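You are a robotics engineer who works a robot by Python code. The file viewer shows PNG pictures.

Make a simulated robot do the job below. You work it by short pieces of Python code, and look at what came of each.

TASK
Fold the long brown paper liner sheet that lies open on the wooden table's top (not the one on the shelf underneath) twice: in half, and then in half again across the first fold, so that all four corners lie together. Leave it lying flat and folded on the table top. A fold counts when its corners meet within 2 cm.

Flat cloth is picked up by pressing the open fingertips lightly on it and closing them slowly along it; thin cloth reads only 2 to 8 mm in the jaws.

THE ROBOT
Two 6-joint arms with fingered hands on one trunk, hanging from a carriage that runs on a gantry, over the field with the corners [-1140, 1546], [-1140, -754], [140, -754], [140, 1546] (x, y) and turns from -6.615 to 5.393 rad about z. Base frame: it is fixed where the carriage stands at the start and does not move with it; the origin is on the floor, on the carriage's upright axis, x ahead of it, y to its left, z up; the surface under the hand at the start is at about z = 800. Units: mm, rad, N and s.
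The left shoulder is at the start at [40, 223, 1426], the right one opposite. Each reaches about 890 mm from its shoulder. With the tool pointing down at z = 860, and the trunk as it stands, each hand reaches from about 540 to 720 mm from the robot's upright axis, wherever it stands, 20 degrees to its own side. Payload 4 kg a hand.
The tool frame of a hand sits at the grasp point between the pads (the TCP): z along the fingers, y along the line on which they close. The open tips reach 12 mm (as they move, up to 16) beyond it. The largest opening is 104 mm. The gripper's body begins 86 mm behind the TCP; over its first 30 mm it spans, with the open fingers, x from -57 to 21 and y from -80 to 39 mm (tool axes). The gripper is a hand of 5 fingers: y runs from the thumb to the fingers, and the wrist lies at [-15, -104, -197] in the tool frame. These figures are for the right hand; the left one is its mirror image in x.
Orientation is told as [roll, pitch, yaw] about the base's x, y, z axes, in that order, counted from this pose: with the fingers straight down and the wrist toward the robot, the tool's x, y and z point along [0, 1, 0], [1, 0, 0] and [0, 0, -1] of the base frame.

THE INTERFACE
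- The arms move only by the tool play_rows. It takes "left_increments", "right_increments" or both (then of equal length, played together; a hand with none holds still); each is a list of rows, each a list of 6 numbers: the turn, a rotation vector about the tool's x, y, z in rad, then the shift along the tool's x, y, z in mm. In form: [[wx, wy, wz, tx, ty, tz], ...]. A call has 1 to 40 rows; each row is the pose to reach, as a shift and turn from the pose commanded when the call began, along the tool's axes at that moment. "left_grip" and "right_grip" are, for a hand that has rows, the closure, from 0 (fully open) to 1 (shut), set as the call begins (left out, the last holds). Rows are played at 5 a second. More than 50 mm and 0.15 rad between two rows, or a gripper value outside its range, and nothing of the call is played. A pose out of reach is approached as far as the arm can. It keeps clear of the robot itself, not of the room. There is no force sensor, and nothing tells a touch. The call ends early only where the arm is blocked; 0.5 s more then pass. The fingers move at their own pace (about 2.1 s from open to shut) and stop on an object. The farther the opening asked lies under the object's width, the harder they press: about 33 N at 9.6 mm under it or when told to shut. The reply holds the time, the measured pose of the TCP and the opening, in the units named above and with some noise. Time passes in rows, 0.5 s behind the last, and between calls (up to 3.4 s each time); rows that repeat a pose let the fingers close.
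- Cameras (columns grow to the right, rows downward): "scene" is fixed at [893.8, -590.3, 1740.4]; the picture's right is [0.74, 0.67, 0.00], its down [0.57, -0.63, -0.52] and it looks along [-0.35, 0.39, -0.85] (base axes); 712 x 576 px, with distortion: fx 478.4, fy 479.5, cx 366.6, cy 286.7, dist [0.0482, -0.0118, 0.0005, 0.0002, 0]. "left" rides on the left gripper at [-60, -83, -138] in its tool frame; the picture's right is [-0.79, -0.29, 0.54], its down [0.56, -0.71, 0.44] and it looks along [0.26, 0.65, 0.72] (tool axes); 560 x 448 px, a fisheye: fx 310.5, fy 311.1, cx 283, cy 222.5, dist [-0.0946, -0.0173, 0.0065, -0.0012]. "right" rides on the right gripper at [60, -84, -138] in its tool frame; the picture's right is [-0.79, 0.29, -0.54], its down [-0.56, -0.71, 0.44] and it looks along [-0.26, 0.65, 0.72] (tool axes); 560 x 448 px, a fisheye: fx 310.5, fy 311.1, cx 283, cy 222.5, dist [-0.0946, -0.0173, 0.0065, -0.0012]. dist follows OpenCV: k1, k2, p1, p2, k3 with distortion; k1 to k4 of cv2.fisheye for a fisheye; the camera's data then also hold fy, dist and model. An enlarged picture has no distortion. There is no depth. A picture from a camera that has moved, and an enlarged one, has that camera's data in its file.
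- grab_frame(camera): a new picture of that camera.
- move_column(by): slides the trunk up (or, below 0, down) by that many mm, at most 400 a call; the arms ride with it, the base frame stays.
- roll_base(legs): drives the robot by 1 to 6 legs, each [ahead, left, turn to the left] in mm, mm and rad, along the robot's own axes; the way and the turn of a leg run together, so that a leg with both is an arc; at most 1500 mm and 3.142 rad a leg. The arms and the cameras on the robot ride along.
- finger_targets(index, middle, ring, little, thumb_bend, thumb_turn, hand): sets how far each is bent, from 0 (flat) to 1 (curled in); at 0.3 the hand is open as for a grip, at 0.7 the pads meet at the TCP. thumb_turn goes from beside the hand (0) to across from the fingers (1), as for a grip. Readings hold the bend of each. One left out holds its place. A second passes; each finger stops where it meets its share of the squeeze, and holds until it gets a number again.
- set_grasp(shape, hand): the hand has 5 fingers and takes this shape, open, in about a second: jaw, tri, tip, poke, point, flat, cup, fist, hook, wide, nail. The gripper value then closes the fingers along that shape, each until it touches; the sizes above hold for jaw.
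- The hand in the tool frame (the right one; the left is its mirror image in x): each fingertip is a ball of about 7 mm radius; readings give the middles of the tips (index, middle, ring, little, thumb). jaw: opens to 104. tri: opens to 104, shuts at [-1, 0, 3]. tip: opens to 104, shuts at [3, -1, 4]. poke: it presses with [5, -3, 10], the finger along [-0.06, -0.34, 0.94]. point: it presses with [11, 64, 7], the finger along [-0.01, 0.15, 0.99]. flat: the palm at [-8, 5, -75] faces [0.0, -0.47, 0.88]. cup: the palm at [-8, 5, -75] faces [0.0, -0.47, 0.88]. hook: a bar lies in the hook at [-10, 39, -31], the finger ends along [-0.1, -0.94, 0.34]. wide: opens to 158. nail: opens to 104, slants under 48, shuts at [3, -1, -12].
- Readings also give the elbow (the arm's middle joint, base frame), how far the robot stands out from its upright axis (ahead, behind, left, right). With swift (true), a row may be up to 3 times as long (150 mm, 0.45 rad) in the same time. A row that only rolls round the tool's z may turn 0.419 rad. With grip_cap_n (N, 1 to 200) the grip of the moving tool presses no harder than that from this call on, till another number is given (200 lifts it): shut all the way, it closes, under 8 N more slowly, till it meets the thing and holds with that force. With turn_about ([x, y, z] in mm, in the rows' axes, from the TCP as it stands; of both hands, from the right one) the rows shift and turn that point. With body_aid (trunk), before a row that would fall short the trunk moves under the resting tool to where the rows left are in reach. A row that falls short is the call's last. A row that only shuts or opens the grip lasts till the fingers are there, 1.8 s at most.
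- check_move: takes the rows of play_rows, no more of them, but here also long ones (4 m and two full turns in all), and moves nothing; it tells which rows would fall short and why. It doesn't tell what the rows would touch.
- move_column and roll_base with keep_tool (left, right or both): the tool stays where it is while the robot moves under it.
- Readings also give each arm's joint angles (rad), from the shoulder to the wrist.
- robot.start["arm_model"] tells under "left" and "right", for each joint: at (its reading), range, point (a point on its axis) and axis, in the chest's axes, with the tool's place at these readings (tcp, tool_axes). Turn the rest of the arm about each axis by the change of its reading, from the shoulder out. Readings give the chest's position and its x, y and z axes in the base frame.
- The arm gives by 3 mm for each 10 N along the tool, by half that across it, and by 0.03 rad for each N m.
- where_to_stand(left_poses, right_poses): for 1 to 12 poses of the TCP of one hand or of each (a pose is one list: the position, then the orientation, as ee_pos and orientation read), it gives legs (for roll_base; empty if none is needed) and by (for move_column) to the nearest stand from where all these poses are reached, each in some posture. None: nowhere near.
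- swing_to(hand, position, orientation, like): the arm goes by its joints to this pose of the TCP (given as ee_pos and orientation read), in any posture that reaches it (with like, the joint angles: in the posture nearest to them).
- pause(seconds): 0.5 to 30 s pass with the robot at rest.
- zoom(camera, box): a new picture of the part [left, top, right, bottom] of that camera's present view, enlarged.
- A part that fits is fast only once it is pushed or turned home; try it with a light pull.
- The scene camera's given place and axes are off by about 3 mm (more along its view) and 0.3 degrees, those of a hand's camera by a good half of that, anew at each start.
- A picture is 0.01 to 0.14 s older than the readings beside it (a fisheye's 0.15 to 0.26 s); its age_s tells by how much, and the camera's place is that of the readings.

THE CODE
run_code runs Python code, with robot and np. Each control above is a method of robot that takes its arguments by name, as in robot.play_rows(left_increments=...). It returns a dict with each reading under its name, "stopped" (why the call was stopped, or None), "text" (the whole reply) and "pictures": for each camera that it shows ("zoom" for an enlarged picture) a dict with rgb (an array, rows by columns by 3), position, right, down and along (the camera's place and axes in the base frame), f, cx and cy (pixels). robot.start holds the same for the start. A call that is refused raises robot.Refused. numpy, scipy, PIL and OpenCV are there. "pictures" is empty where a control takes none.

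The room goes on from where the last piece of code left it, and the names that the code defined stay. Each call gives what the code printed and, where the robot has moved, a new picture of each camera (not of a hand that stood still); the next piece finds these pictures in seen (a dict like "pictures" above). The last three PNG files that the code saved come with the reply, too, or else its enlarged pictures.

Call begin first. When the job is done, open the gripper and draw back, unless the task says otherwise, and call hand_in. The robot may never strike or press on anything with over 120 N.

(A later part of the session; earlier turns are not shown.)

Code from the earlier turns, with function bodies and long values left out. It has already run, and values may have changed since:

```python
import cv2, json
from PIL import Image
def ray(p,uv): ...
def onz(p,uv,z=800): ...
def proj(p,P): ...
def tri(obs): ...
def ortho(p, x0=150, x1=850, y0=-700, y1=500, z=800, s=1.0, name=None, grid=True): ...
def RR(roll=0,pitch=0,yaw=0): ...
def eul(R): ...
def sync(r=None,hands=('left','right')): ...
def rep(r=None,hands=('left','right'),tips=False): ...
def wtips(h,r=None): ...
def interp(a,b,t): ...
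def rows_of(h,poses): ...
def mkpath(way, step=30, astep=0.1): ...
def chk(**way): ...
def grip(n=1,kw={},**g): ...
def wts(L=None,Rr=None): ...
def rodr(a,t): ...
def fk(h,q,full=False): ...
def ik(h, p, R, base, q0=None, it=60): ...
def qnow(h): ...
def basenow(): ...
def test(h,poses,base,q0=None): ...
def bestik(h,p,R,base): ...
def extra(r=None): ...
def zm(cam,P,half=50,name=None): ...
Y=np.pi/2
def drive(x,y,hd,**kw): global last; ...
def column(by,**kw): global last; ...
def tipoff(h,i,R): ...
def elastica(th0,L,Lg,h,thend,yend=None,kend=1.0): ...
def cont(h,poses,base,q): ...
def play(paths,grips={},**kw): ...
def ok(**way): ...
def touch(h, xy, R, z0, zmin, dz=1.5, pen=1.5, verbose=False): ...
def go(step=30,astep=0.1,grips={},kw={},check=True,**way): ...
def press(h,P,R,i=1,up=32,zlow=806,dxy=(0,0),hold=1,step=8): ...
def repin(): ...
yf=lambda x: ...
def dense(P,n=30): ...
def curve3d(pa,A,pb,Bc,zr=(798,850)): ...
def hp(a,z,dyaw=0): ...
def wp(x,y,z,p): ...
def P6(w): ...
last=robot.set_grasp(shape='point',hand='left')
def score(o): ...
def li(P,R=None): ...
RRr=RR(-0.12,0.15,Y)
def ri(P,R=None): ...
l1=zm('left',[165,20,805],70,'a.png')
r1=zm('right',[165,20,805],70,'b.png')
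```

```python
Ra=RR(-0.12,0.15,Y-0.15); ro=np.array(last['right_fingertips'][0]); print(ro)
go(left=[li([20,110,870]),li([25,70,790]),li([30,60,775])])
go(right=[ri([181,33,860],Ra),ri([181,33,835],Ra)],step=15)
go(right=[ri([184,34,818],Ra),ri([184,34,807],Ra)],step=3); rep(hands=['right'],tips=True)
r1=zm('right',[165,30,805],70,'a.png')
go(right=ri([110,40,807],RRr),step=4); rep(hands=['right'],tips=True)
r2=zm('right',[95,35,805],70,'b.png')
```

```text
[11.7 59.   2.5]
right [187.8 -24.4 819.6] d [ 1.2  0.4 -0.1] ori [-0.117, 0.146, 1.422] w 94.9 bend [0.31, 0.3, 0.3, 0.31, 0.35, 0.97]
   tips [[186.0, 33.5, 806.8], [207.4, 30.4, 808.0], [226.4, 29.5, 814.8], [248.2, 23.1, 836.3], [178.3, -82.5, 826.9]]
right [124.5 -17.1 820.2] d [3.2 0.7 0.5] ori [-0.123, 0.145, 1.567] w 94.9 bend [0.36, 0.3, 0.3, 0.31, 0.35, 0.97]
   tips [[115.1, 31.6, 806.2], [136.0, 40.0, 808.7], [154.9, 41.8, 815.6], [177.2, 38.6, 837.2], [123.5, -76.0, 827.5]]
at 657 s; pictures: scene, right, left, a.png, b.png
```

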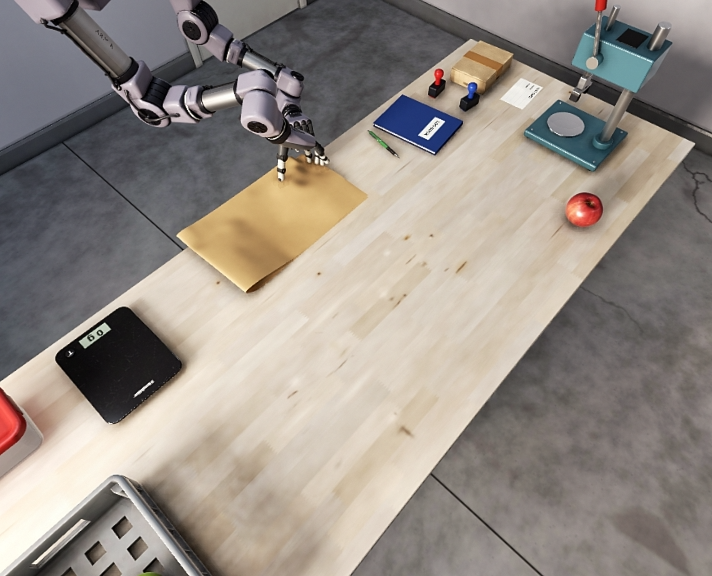

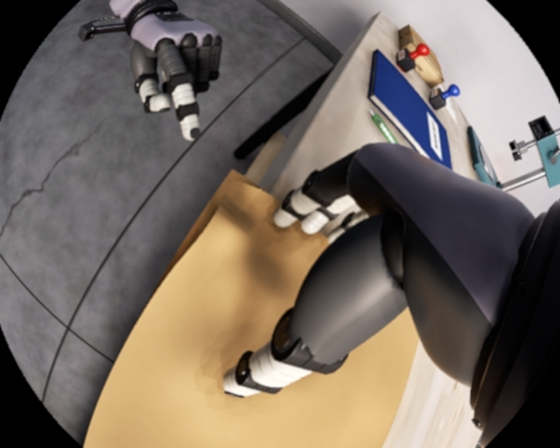

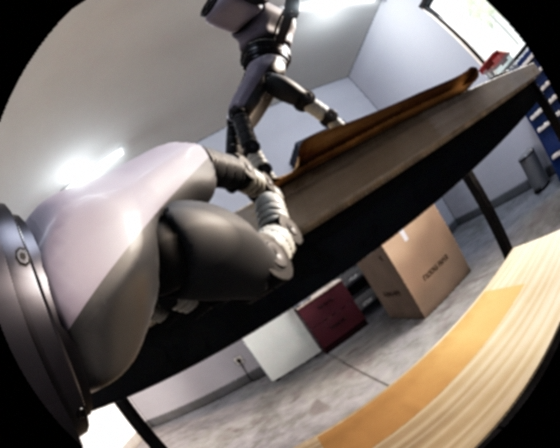

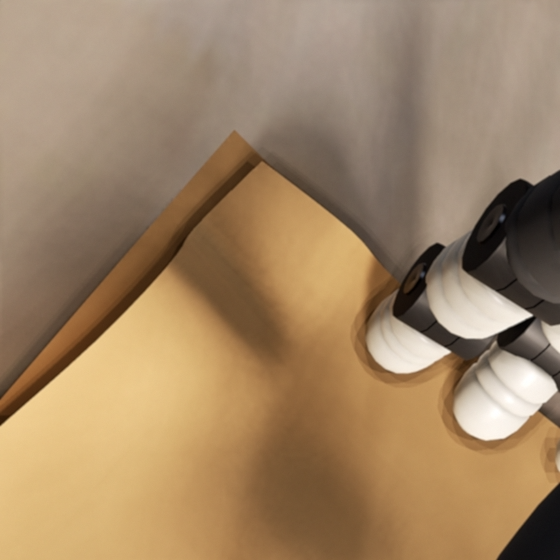

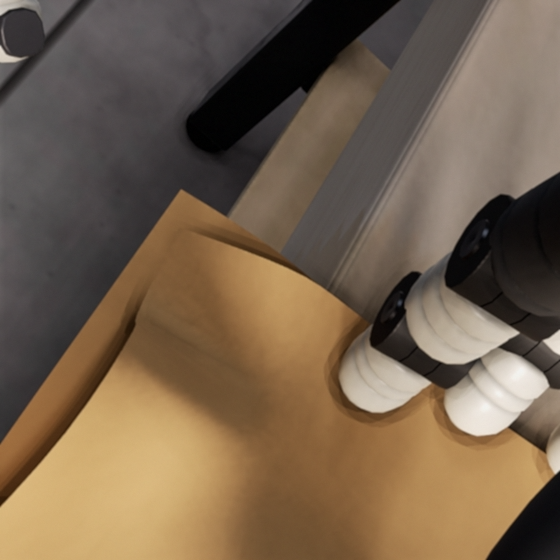

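```python
print(onz(r2,[[181,190]],798),onz(r2,[[190,229]],801))
def lp(phi,y=42,r=36,hx=113):
    f=np.radians(phi); return li([hx-r*np.cos(f)-8*np.sin(f),y,802+r*np.sin(f)-8*np.cos(f)])
go(left=[li([77,42,778])],step=10)
go(left=[lp(a_) for a_ in (0,15,30,45)],step=4); rep(tips=True)
r1=zm('right',[95,35,812],70,'a.png'); s1=zm('scene',[100,35,810],25,'b.png')
```

```text
[[ 71.3  41.  798. ]] [[ 75.7  33.8 801. ]]
left [ 57.6  69.5 767.8] d [ 0.5  0.  -0.5] ori [0.006, -1.004, -0.51] w 96.0 bend [0.29, 1.0, 1.0, 1.0, 0.99, 0.88]
   tips [[81.3, 42.9, 820.8], [16.1, 103.5, 793.3], [19.6, 120.1, 793.2], [23.1, 135.8, 795.0], [43.6, 57.6, 808.6]]
right [124.  -16.8 820.4] d [2.7 1.  0.7] ori [-0.12, 0.144, 1.569] w 95.1 bend [0.36, 0.3, 0.3, 0.31, 0.35, 0.97]
   tips [[114.2, 30.7, 806.9], [135.4, 40.3, 808.9], [154.3, 42.2, 815.8], [176.7, 39.0, 837.3], [123.1, -75.7, 827.6]]
at 666 s; pictures: scene, left, a.png, b.png
```

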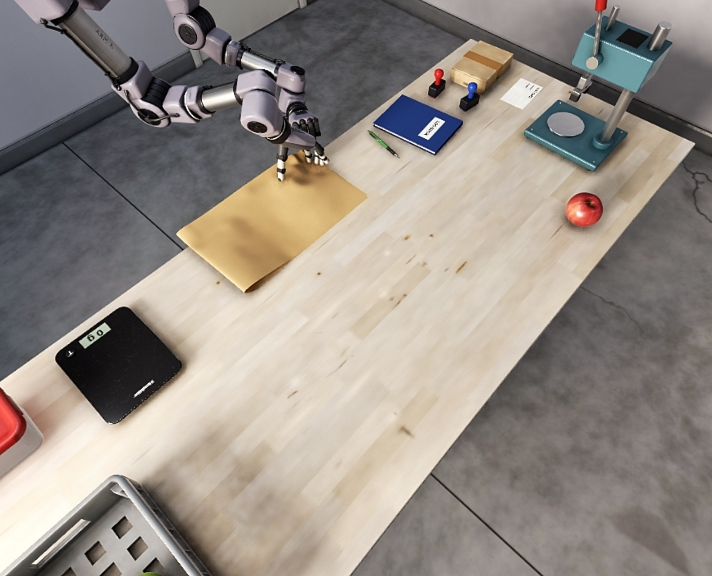

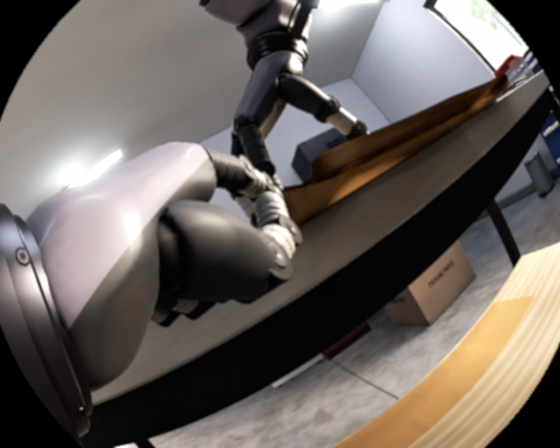

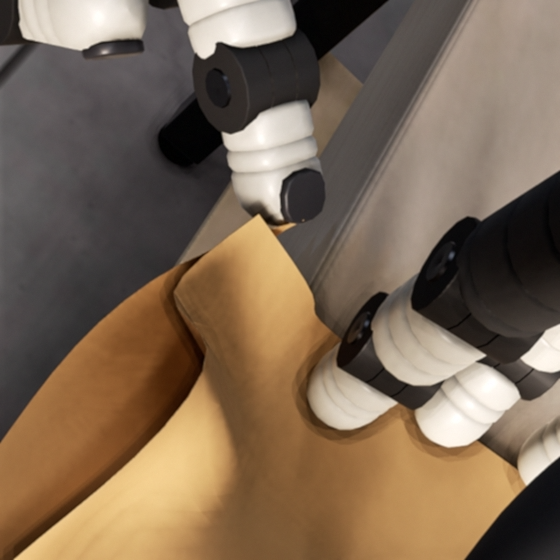

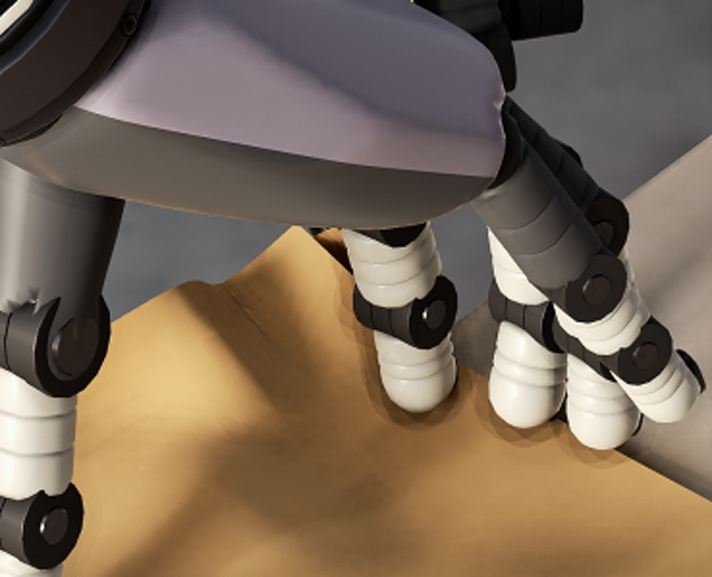

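```python
go(left=[li([66,50,815]),li([40,70,800])],step=5)
go(right=[ri([112,40,845]),ri([170,-10,890])],step=10)
go(left=[li([20,90,850]),li([20,110,870],RR(0,-0.6,-0.7))])
l1=zm('left',[95,10,805],80,'a.png'); r1=zm('right',[100,10,805],80,'b.png'); s1=zm('scene',[100,10,800],30,'c.png')
```

```text
at 678 s; pictures: scene, right, left, a.png, b.png, c.png
```

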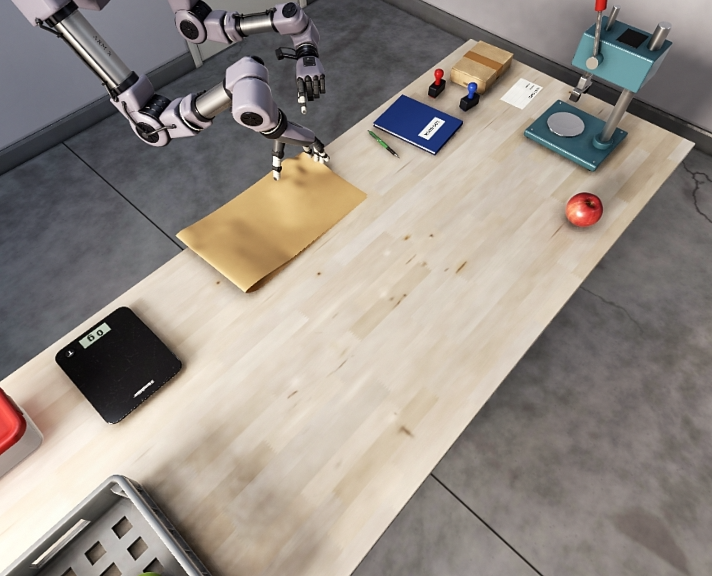

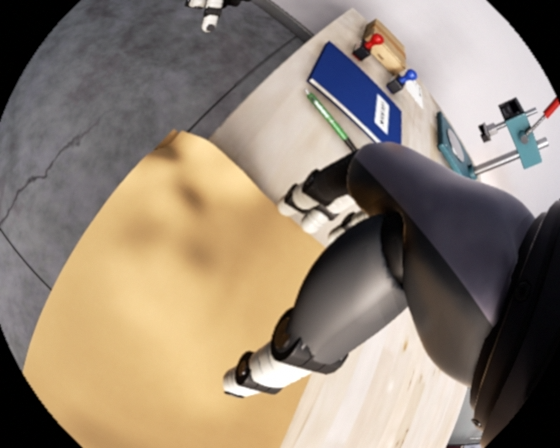

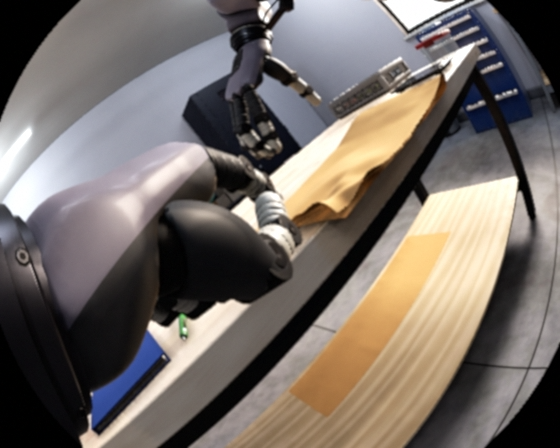

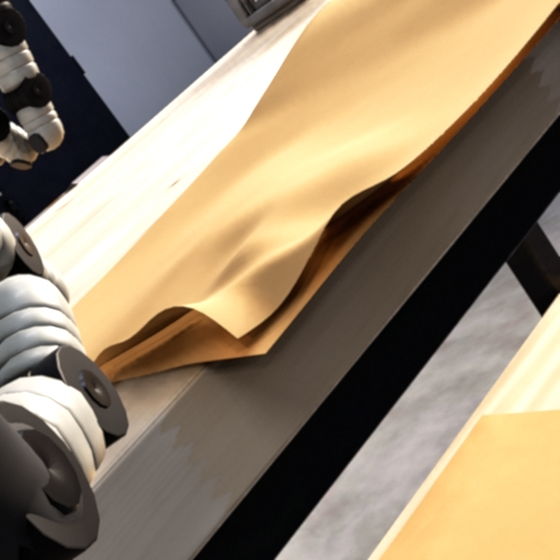

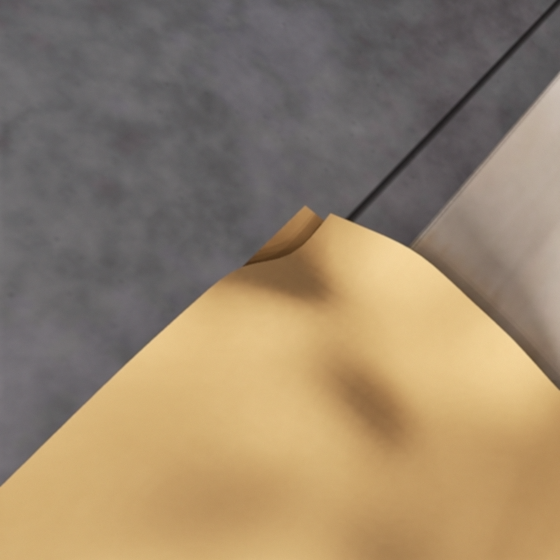

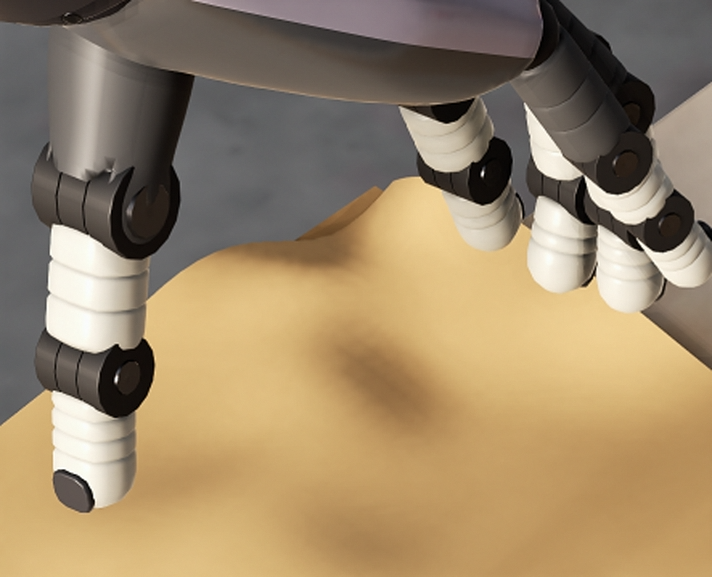

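```python
print('B',tri([(l1,[266,353]),(r1,[306,205])]),'T',tri([(l1,[237,338]),(r1,[331,212])]))
print(curve3d(l1,[[237,338],[212,320],[190,308],[168,309],[145,324],[120,342],[100,356]],r1,[[331,212],[370,229],[410,246],[440,270],[500,327],[559,390]],zr=(790,840)))
print(curve3d(l1,[[237,338],[262,322],[285,300],[308,262],[330,220],[355,198],[400,174],[430,147]],r1,[[331,212],[310,240],[280,258],[243,266],[215,284],[150,342],[80,408],[0,487]],zr=(790,840)))
```

```text
B (array([ 68.8,  39.4, 799. ]), [0.6955539829873569, 0.6955539829873382]) T (array([ 76.8,  39. , 806.2]), [0.4062860793242124, 0.4062860793242673])
[[ 76.5  38.8 806.    2.5]
 [ 84.2  37.1 813.5   1. ]
 [ 91.9  36.1 819.2   1.3]
 [100.8  37.5 821.8   0.3]
 [114.2  40.3 820.    0.6]
 [133.5  42.  816.5   0.3]
 [151.6  42.9 813.2   0.9]]
[[ 77.2  38.3 805.8   0.4]
 [ 77.7  26.7 803.    0.6]
 [ 75.8  15.6 803.    1.1]
 [ 70.7   3.2 808.    1.2]
 [ 69.6 -13.3 812.8   1.4]
 [ 68.5 -26.6 812.    1.2]
 [ 67.1 -48.2 806.5   1.6]
 [ 67.2 -67.3 805.    1. ]]
at 678 s; pictures: none, as the robot has not moved
```

```python
from scipy import ndimage as ndi
def zm2(cam,P,half):
    p=robot.grab_frame(camera=cam)['pictures'][cam]
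    u,v=proj(p,P)[0]; H,W=p['rgb'].shape[:2]
    u=np.clip(u,half,W-half); v=np.clip(v,half,H-half)
    return robot.zoom(camera=cam,box=[int(u-half),int(v-half),int(u+half),int(v+half)])['pictures']['zoom']
def sweep(views,x0,x1,y0,y1,zs,res=0.7,win=7,hp=5):
    xs=np.arange(x0,x1,res); ys=np.arange(y0,y1,res); X,Yg=np.meshgrid(xs,ys,indexing='ij'); cost=[]
    G=[cv2.GaussianBlur(np.log(v['rgb'].astype(np.float32).mean(2)+5),(0,0),0.8) for v in views]
    for z_ in zs:
        P=np.stack([X.ravel(),Yg.ravel(),np.full(X.size,z_)],1); I=[]
        for v,g in zip(views,G):
            d=P-v['position']; w=d@v['along']; uu=(v['f']*(d@v['right'])/w+v['cx']).astype(np.float32).reshape(X.shape); vv=(v['f']*(d@v['down'])/w+v['cy']).astype(np.float32).reshape(X.shape)
            im=cv2.remap(g,uu,vv,cv2.INTER_LINEAR,borderMode=cv2.BORDER_REPLICATE); im=im-cv2.GaussianBlur(im,(0,0),hp/res)
            im=im/np.sqrt(cv2.GaussianBlur(im*im,(0,0),win/res/2)+1e-7); I.append(im)
        I=np.array(I); cost.append(cv2.GaussianBlur(I.var(0),(0,0),win/res/2))
    cost=np.array(cost); return xs,ys,np.array(zs)[cost.argmin(0)],cost.min(0)
def showh(xs,ys,Z,name,lo=798,hi=830):
    im=cv2.applyColorMap(np.clip((Z[::-1,::-1]-lo)/(hi-lo)*255,0,255).astype(np.uint8),cv2.COLORMAP_TURBO)[...,::-1]
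    Image.fromarray(cv2.resize(im,None,fx=2.5,fy=2.5,interpolation=cv2.INTER_NEAREST)).save(name)
views=[]
for p in ([200,-20,900],[240,-20,900],[240,-60,900],[200,-60,900],[220,10,900]):
    go(right=ri(p)); last=robot.pause(seconds=0.5); views.append(zm2('right',[125,-10,808],90))
xs,ys,Z,Cst=sweep(views,55,210,-100,55,np.arange(794,832,0.75))
showh(xs,ys,Z,'h.png'); print(np.median(Cst))
```

```text
0.08463825
at 690 s; pictures: scene, right, h.png
```

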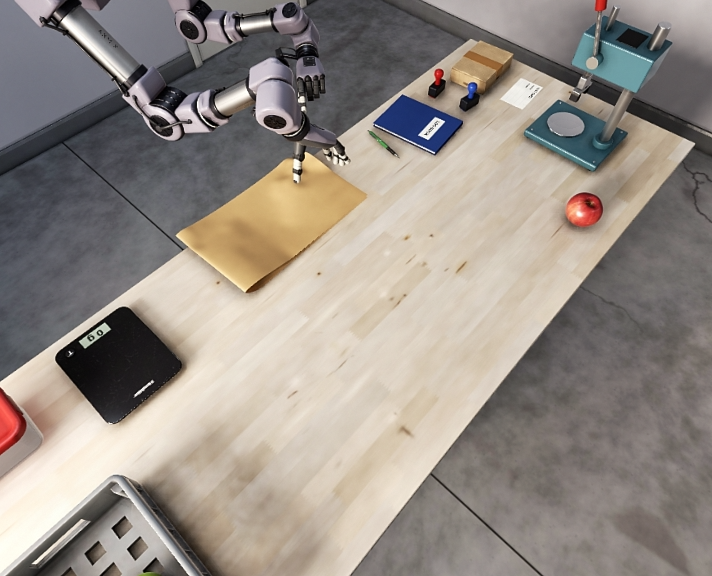

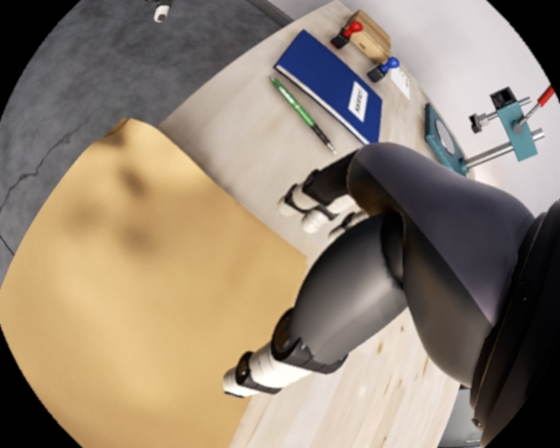

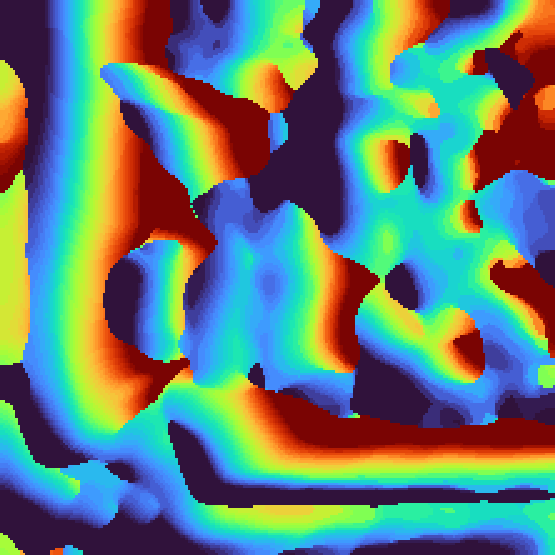

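```python
ro=np.array(last['right_fingertips'][0]); print(ro)
go(left=[li([20,80,830]),li([30,50,778]),li([72,29,778])],step=15)
go(left=li([73,29,790]),step=4)
go(right=[ri([120,10,880]),ri([98,28,845])],step=20)
go(right=[ri([98,28,830]),ri([101,28,820]),ri([100,28,814]),ri([93,28,810]),ri([92,28,807.5])],step=3); rep(tips=True)
r1=zm('right',[88,30,805],55,'a.png')
```

```text
[10.9 59.2  3.3]
left [ 48.1  55.4 735.3] d [-0.1 -1.1 -1.2] ori [0.002, -1.0, -0.504] w 96.0 bend [0.29, 1.0, 1.0, 1.0, 0.99, 0.88]
   tips [[72.2, 28.9, 788.2], [6.7, 89.3, 761.0], [10.1, 105.9, 760.9], [13.6, 121.6, 762.6], [34.4, 43.5, 776.2]]
right [105.1 -28.7 820.1] d [ 2.7  1.2 -0.8] ori [-0.121, 0.151, 1.568] w 95.9 bend [0.3, 0.3, 0.3, 0.31, 0.35, 0.97]
   tips [[94.8, 29.2, 806.7], [115.4, 30.1, 808.5], [135.4, 30.2, 815.1], [157.8, 27.2, 836.7], [104.2, -87.5, 827.7]]
at 703 s; pictures: scene, right, left, a.png
```

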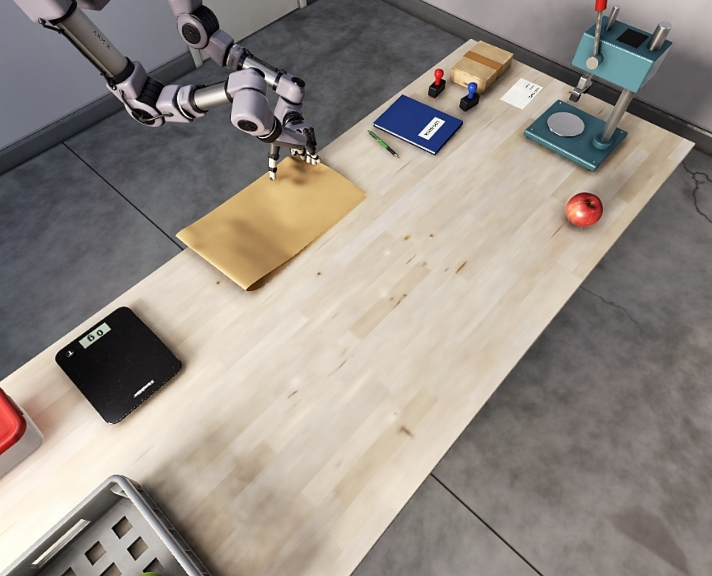

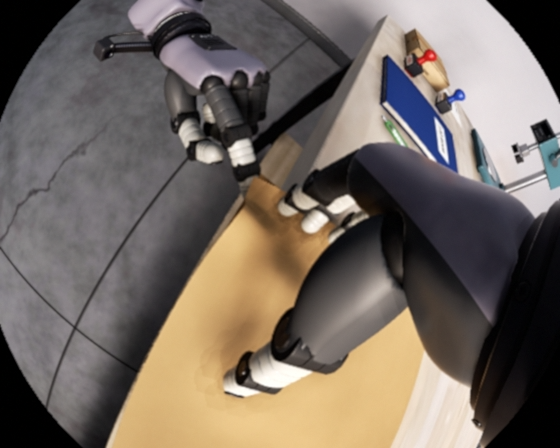

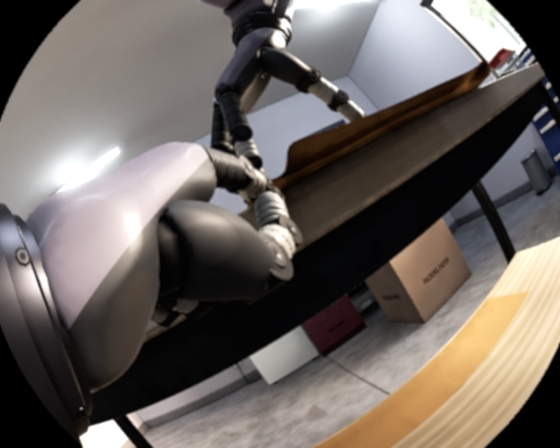

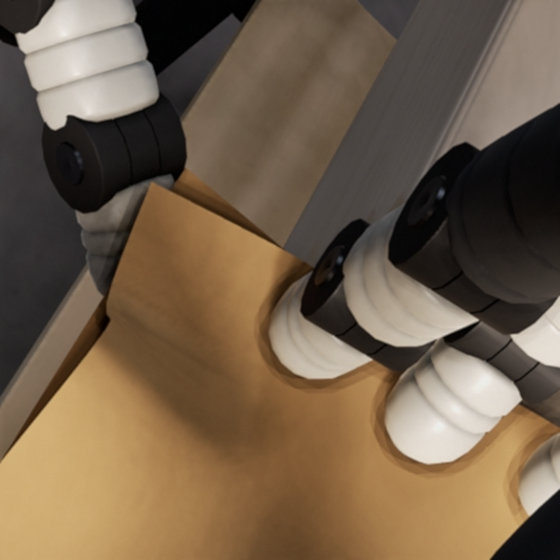

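```python
for z_ in (798,802): print(z_,onz(r1,[[150,183],[183,168],[107,318],[305,262]],z_).round(1).tolist())
print(proj(r1,wtips('right')[:2]),proj(r1,wtips('left')[:1]))
```

```text
798 [[66.2, 34.2, 798.0], [69.0, 40.0, 798.0], [71.0, 12.8, 798.0], [91.6, 42.0, 798.0]]
802 [[65.3, 31.1, 802.0], [68.0, 36.8, 802.0], [69.9, 10.3, 802.0], [90.1, 38.7, 802.0]]
[[324.  321.9]
 [438.3 404.2]] [[130.  262.1]]
at 703 s; pictures: none, as the robot has not moved
```

```python
go(left=[li([73,30,798]),li([71.5,30,809.5])],step=3); rep(tips=True)
r1=zm('right',[85,30,808],55,'a.png')
go(left=[li([68,32,795]),li([40,60,785])],step=5)
go(right=[ri([93,28,845]),ri([170,-10,890])],step=10)
INSL=li([20,110,870],RR(0,-0.6,-0.7))
go(left=[li([20,90,850]),INSL])
l1=zm('left',[95,10,805],80,'b.png'); r1=zm('right',[100,10,805],80,'c.png')
```

```text
left [ 48.1  57.3 755.5] d [ 1.4 -0.2 -0.5] ori [-0.002, -1.0, -0.502] w 0.0 bend [0.3, 1.0, 1.0, 1.0, 0.99, 0.88]
   tips [[72.3, 32.1, 806.3], [6.7, 91.3, 781.2], [10.2, 107.9, 781.1], [13.7, 123.6, 782.7], [34.4, 45.5, 796.4]]
right [103.8 -29.8 821.1] d [1.4 0.1 0.2] ori [-0.117, 0.144, 1.57] w 93.5 bend [0.38, 0.3, 0.3, 0.31, 0.35, 0.97]
   tips [[94.1, 16.1, 808.5], [114.2, 28.4, 809.6], [134.0, 29.2, 816.4], [156.5, 26.0, 837.9], [103.0, -88.7, 828.3]]
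at 718 s; pictures: scene, right, left, a.png, b.png, c.png
```

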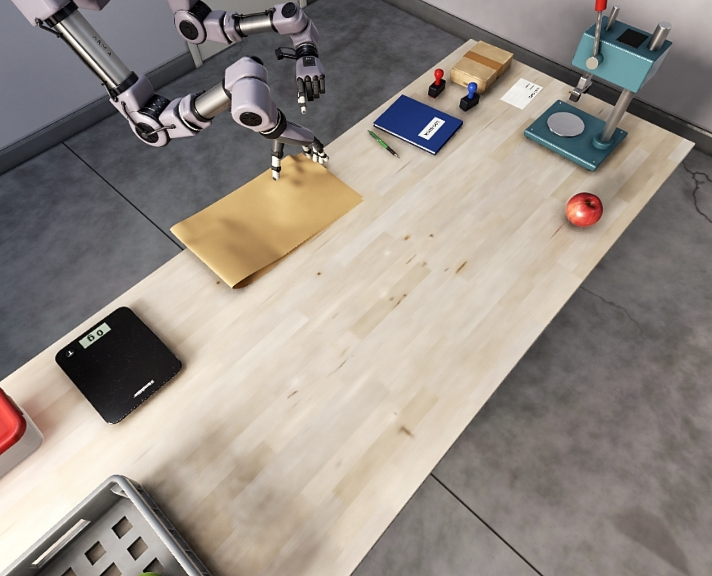

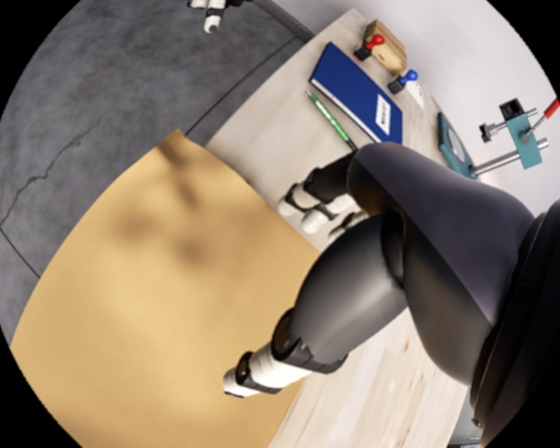

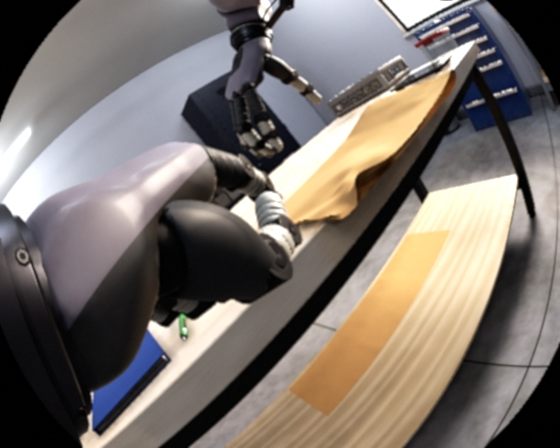

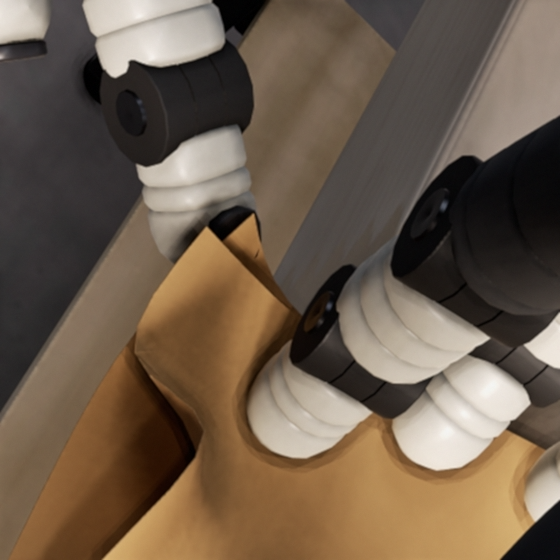

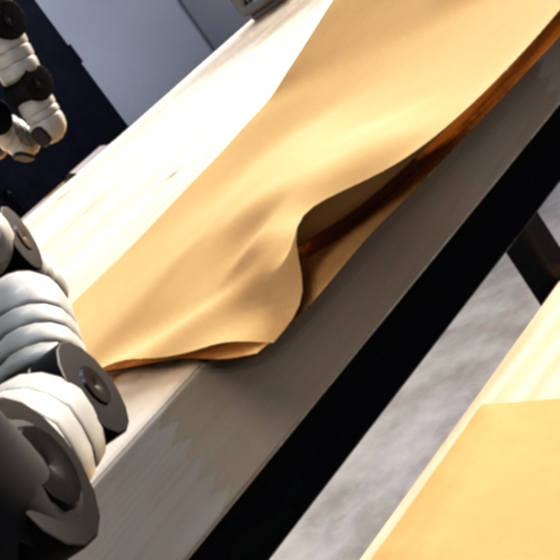

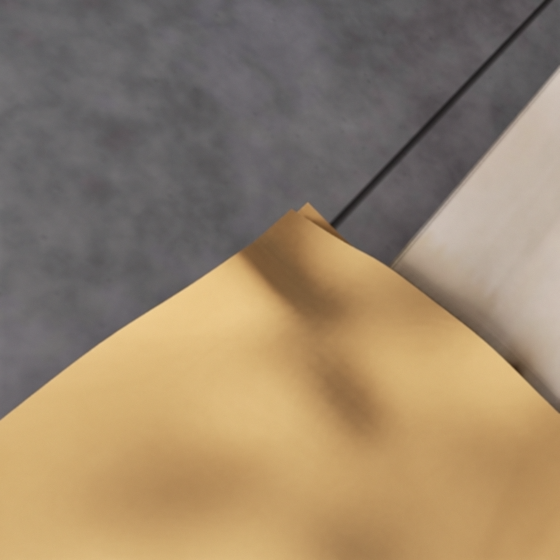

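```python
print('B',tri([(l1,[256,355]),(r1,[308,203])]),'T',tri([(l1,[272,343]),(r1,[294,210])]))
print(curve3d(l1,[[272,343],[290,322],[301,298],[302,272],[297,245],[302,215],[330,198],[370,178],[415,155],[450,123],[500,72]],r1,[[294,210],[270,228],[245,249],[200,280],[150,312],[110,338],[50,383],[0,420]],zr=(790,840)))
print(curve3d(l1,[[272,343],[240,341],[210,346],[170,358],[130,363],[105,370]],r1,[[294,210],[320,226],[350,246],[385,264],[440,303],[500,347],[559,410]],zr=(790,840)))
print(onz(seen['scene'],[[363,199],[233,288],[170,229]],802))
```

```text
B (array([ 70.8,  41.2, 799.5]), [0.8670960071580512, 0.8670960071580396]) T (array([ 69.1,  35.3, 799.1]), [0.5076339616055129, 0.5076339616054607])
[[ 69.6  35.5 799.2   3.5]
 [ 68.1  26.4 800.    0.3]
 [ 67.7  17.8 802.8   0.9]
 [ 68.6  10.8 808.    0.6]
 [ 69.8   5.2 815.    0.9]
 [ 69.6  -3.3 820.8   1.5]
 [ 68.  -15.5 818.2   1.6]
 [ 63.9 -30.6 814.2   1.1]
 [ 60.4 -49.5 809.2   0.4]
 [ 58.  -68.8 808.5   1.3]
 [ 44.8 -85.9 812.8  98.8]]
[[ 70.2  35.1 799.    0.3]
 [ 83.   35.6 802.2   0.8]
 [ 96.1  37.5 803.8   0.3]
 [116.8  40.5 804.    1. ]
 [141.2  41.5 805.8   0.8]
 [161.8  41.3 804.8   1. ]]
[[ 320.    27.3  802. ]
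 [ 281.6 -371.7  802. ]
 [  35.  -365.9  802. ]]
at 718 s; pictures: none, as the robot has not moved
```

```python
Rb=RR(0.05,0.25,Y-0.095); ro=np.array(last['right_fingertips'][0]); print(ro,[(Rb@np.array(t)).round(1) for t in last['right_fingertips']])
go(left=[li([20,80,830]),li([30,45,778]),li([72,24,778])],step=15)
go(left=li([73,24,792]),step=4)
go(right=[ri([110,-10,880],Rb),ri([78,-4,845],Rb)],step=20)
go(right=[ri([78,-4,830],Rb),ri([78,-3,812],Rb),ri([78,-3,807],Rb)],step=3); rep(tips=True)
r1=zm('right',[85,20,805],70,'a.png')
go(right=ri([102,-3,807],Rb),left=li([86,24,794]),step=3); rep(tips=True)
r2=zm('right',[105,20,805],70,'b.png')
```

```text
[10.9 58.7  2.8] [array([ -5.6,  57.1, -16.7]), array([ 15. ,  55.1, -19.2]), array([ 35.6,  53.8, -15.8]), array([61. , 49.5,  1.9]), array([ -6.4, -57.4,  13.6])]
left [ 47.8  51.7 737.7] d [-0.4  0.2 -0.8] ori [0.0, -1.001, -0.494] w 96.0 bend [0.29, 1.0, 1.0, 1.0, 0.99, 0.88]
   tips [[71.3, 26.1, 790.5], [6.1, 85.3, 763.4], [9.4, 101.9, 763.2], [12.7, 117.6, 764.9], [34.2, 39.7, 778.6]]
right [ 86.2 -57.3 825.9] d [2.6 2.8 2.2] ori [0.043, 0.239, 1.477] w 93.1 bend [0.31, 0.32, 0.3, 0.31, 0.35, 0.97]
   tips [[80.6, -0.6, 809.6], [100.8, -5.2, 808.0], [121.8, -3.2, 810.9], [147.1, -7.6, 828.8], [79.8, -114.8, 838.8]]
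left [ 61.9  51.  740.1] d [ 0.7 -0.5 -0.4] ori [0.0, -1.001, -0.494] w 96.0 bend [0.29, 1.0, 1.0, 1.0, 0.99, 0.88]
   tips [[85.4, 25.4, 792.9], [20.2, 84.6, 765.8], [23.5, 101.2, 765.6], [26.8, 116.9, 767.3], [48.3, 39.0, 781.0]]
right [108.6 -57.6 826.3] d [1.  2.5 2.6] ori [0.047, 0.231, 1.477] w 97.2 bend [0.3, 0.3, 0.3, 0.31, 0.35, 0.97]
   tips [[103.0, 0.6, 810.1], [124.1, -2.6, 809.2], [144.2, -3.4, 811.7], [169.5, -8.0, 829.5], [102.2, -115.2, 838.8]]
at 735 s; pictures: scene, right, left, a.png, b.png
```

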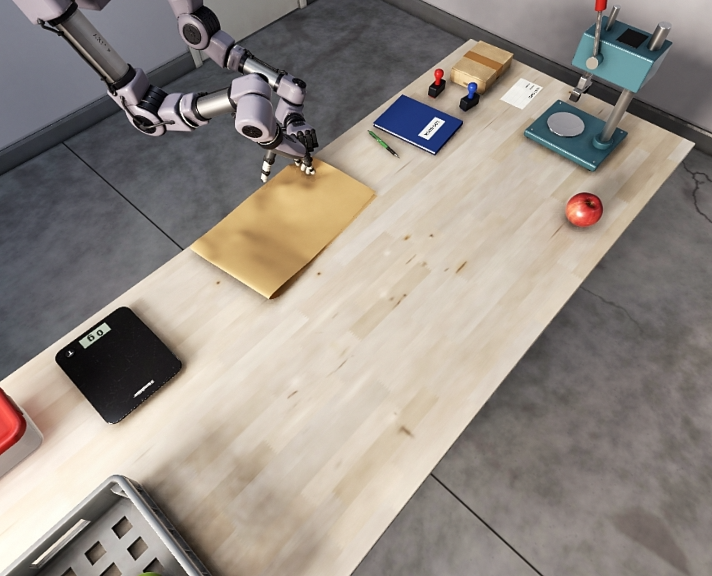

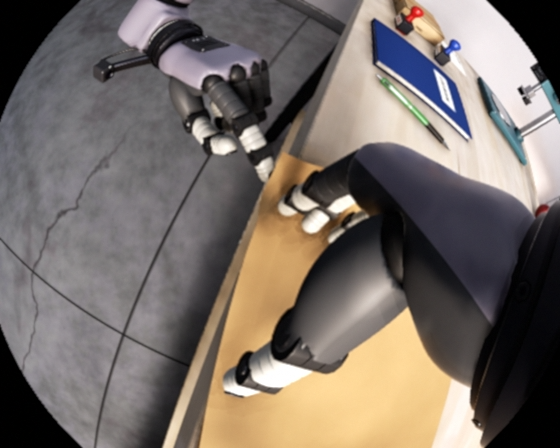

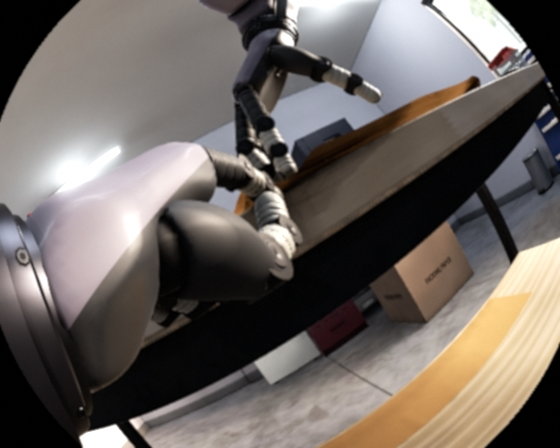

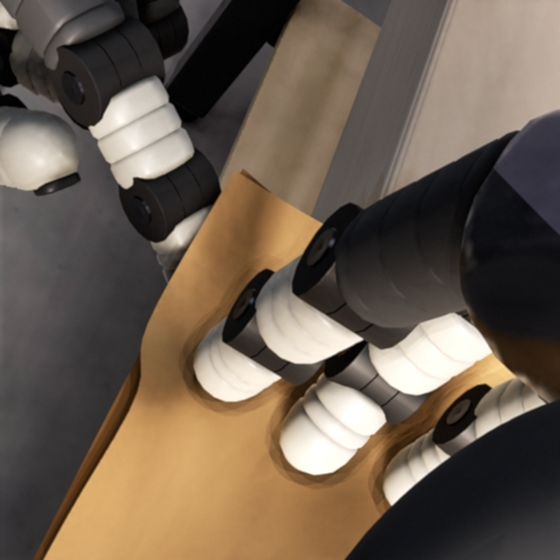

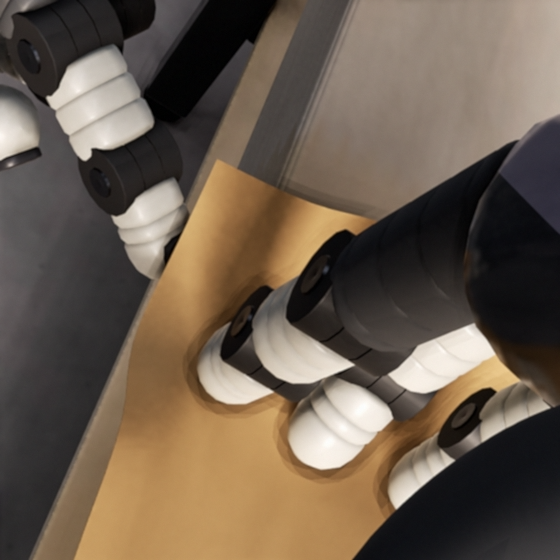

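```python
print(onz(r2,[[217,160],[280,190],[375,219],[135,330],[120,430],[75,559]],803))
print(onz(seen['scene'],[[376,196],[271,299],[191,247]],803))
```

```text
[[ 85.5  41.1 803. ]
 [ 99.4  43.  803. ]
 [120.4  49.4 803. ]
 [ 84.   -0.6 803. ]
 [ 88.5 -19.1 803. ]
 [ 89.9 -43.2 803. ]]
[[ 338.7   56.9  803. ]
 [ 368.2 -333.2  803. ]
 [ 118.  -365.2  803. ]]
at 735 s; pictures: none, as the robot has not moved
```

```python
go(left=[li([89,23,790]),li([90,22,802]),li([92,20,808]),li([94,18.5,813])],step=3); rep(tips=True)
r1=zm('right',[95,20,812],60,'a.png')
go(left=[li([88,23,803]),li([80,26,790]),li([40,60,785])],step=5)
go(right=[ri([102,-3,845],Rb),ri([180,-10,890])],step=10)
go(left=[li([20,90,850]),INSL])
l1=zm('left',[110,10,805],80,'b.png'); r1=zm('right',[115,10,805],80,'c.png')
```

```text
left [ 68.3  46.4 756.5] d [-0.9  0.4 -3. ] ori [0.002, -1.0, -0.497] w 96.0 bend [0.3, 1.0, 1.0, 1.0, 0.99, 0.88]
   tips [[92.2, 20.6, 807.5], [26.6, 80.0, 782.2], [30.0, 96.6, 782.1], [33.3, 112.3, 783.8], [54.6, 34.4, 797.4]]
right [109.4 -59.  825.8] d [1.8 1.1 2.1] ori [0.046, 0.228, 1.471] w 93.3 bend [0.32, 0.31, 0.3, 0.31, 0.35, 0.97]
   tips [[103.8, -2.8, 810.7], [125.0, -4.8, 807.9], [145.3, -5.0, 811.4], [170.6, -9.8, 829.2], [102.7, -116.6, 838.1]]
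at 753 s; pictures: scene, right, left, a.png, b.png, c.png
```

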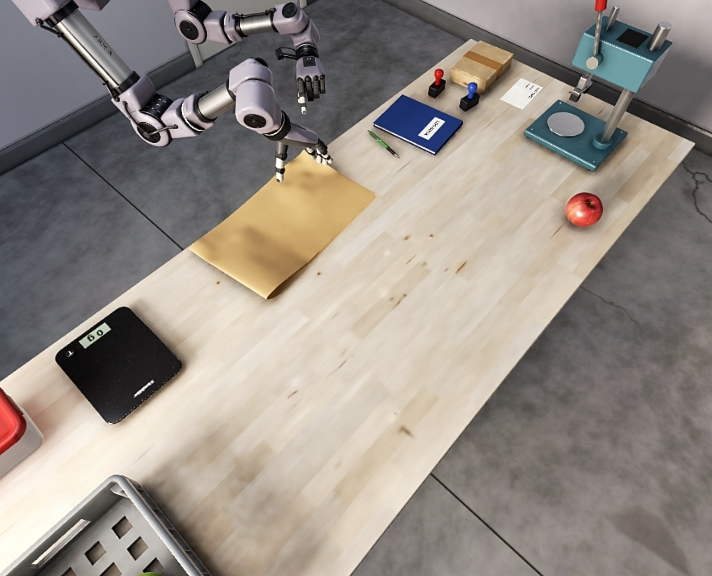

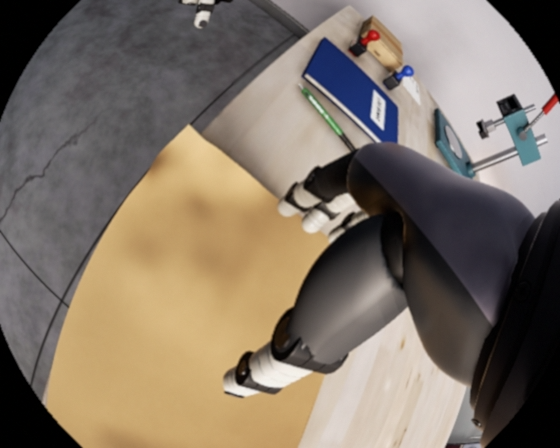

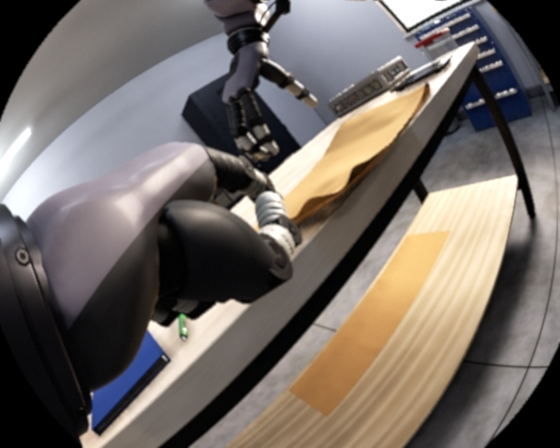

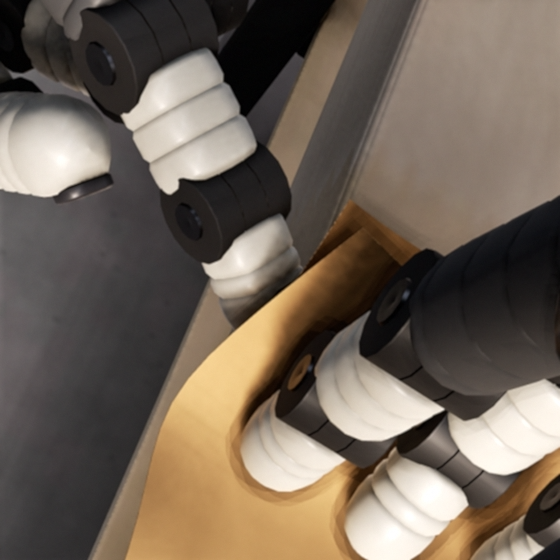

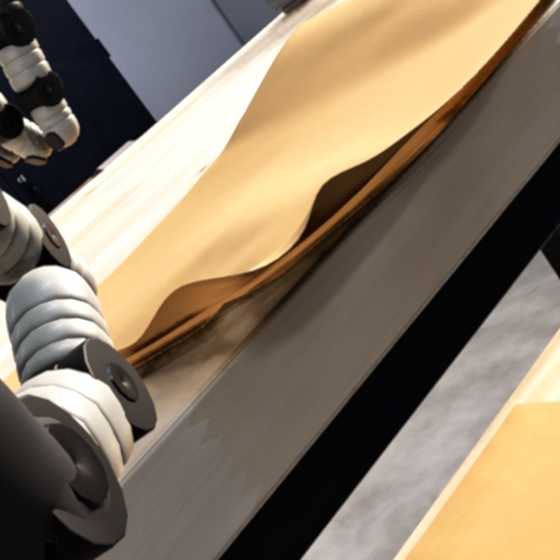

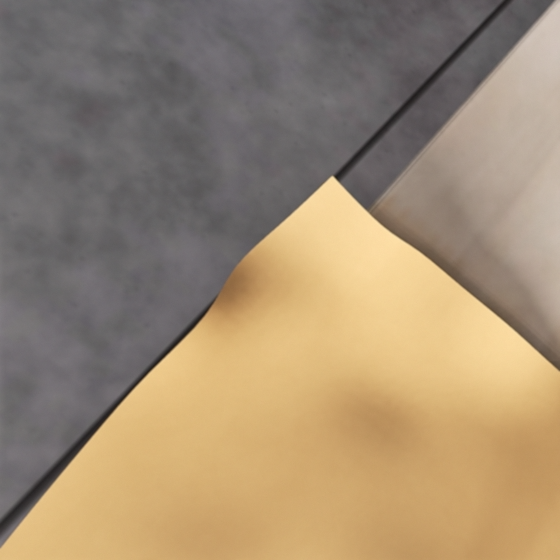

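```python
Tl=[[120,350],[140,338],[160,305],[185,285],[215,278],[250,271],[280,257],[303,232],[312,203],[325,183],[360,166],[400,140],[440,105],[490,53]]
print(curve3d(r1,[[333,176],[372,213],[410,245],[460,284],[510,327],[559,370]],l1,Tl[:7],zr=(795,840)))
print(curve3d(r1,[[333,176],[290,215],[245,256],[225,285],[205,316],[170,350],[130,392],[60,470]],l1,Tl[4:],zr=(795,840)))
l2=zm('left',[95,35,812],30,'a.png')
```

```text
[[ 90.1  35.2 825.8   0.3]
 [104.9  34.1 826.    0.1]
 [119.2  36.  823.8   0.4]
 [139.4  43.6 815.5   0.2]
 [161.7  44.7 814.2   9.7]
 [184.   42.8 816.5  35.9]]
[[ 90.1  35.2 825.8   2.8]
 [ 88.2  19.7 818.    0. ]
 [ 86.9   0.8 815.5   0.1]
 [ 88.8 -12.2 818.8   0.2]
 [ 90.7 -24.1 820.5   0.3]
 [ 90.  -36.5 817.8   0.3]
 [ 89.7 -50.6 814.5   0.6]
 [ 90.1 -75.1 811.2   0.9]]
at 755 s; pictures: a.png
```

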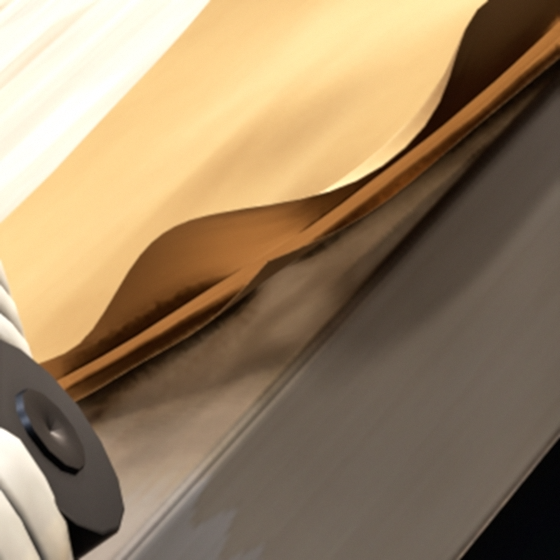

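```python
sync()
rep()
pic=robot.grab_frame(camera='scene')
print(pic.keys())
sc=pic['pictures']['scene']
from PIL import Image
Image.fromarray(sc['rgb']).save('s.png')
```

```text
left [-12.4 153.9 831.1] d [0. 0. 0.] ori [0.005, -0.6, -0.698] w 96.0 bend [0.29, 1.0, 1.0, 1.0, 0.99, 0.88]
right [191.4 -67.5 901.4] d [0. 0. 0.] ori [-0.123, 0.151, 1.565] w 94.6 bend [0.31, 0.3, 0.3, 0.31, 0.35, 0.97]
dict_keys(['stopped', 'text', 'taken', 'pictures'])
at 757 s; pictures: s.png
```

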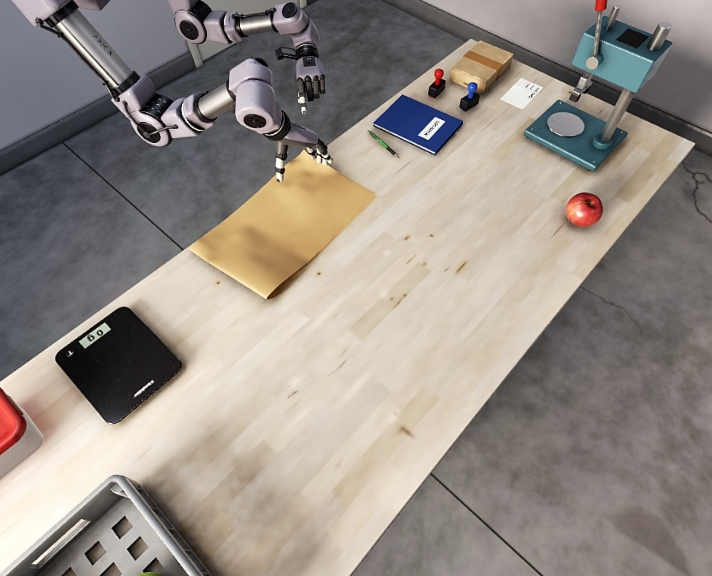

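```python
q=zm('scene',[230,-150,800],130,'a.png')
ortho(q,50,450,-450,150,s=1.6,name='b.png')
print(last.keys())
```

```text
dict_keys(['stopped', 'text', 'clock', 'left_ee_pos', 'left_orientation', 'left_gripper_width', 'left_shape', 'left_bend', 'left_fingertips', 'left_joint angles', 'left_elbow', 'right_ee_pos', 'right_orientation', 'right_gripper_width', 'right_shape', 'right_bend', 'right_fingertips', 'right_joint angles', 'right_elbow', "left joints allow a turn about the tool's z of", 'trunk travel left (down, up)', 'robot x, y, heading', 'stands out', 'chest position', 'chest axes', 'pictures'])
at 759 s; pictures: a.png, b.png
```

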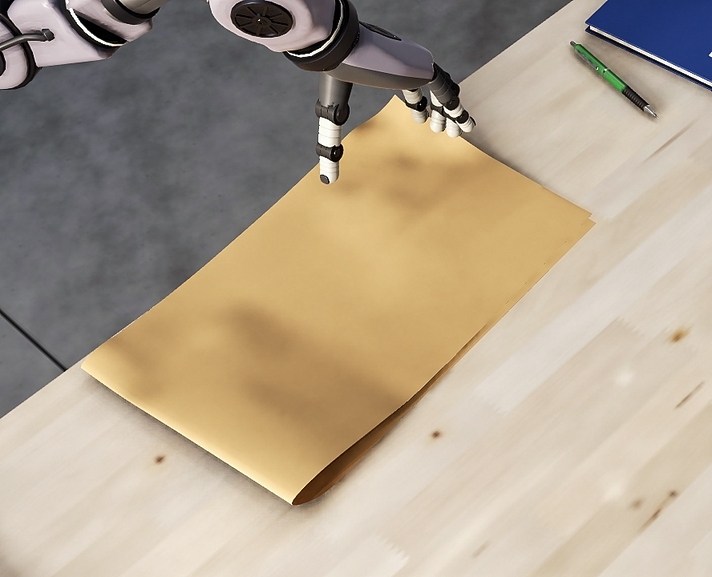

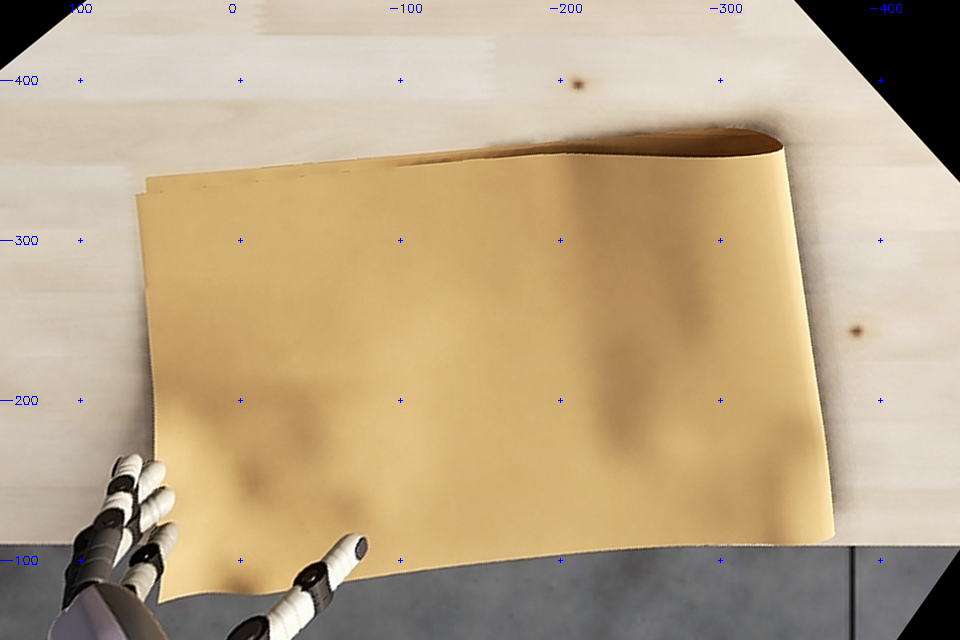

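```python
q=zm('scene',[325,50,800],35,'a.png')
pl=robot.grab_frame(camera='left')['pictures']['left']; pr=robot.grab_frame(camera='right')['pictures']['right']
Image.fromarray(np.hstack([pl['rgb'],pr['rgb']])).save('b.png')
q2=zm('left',[325,50,800],50,'c.png')
print(pl['position'],pr['position'])
```

```text
[-165.9  202.4  899.2] [ 114.2 -130.1 1041.7]
at 763 s; pictures: a.png, b.png, c.png
```

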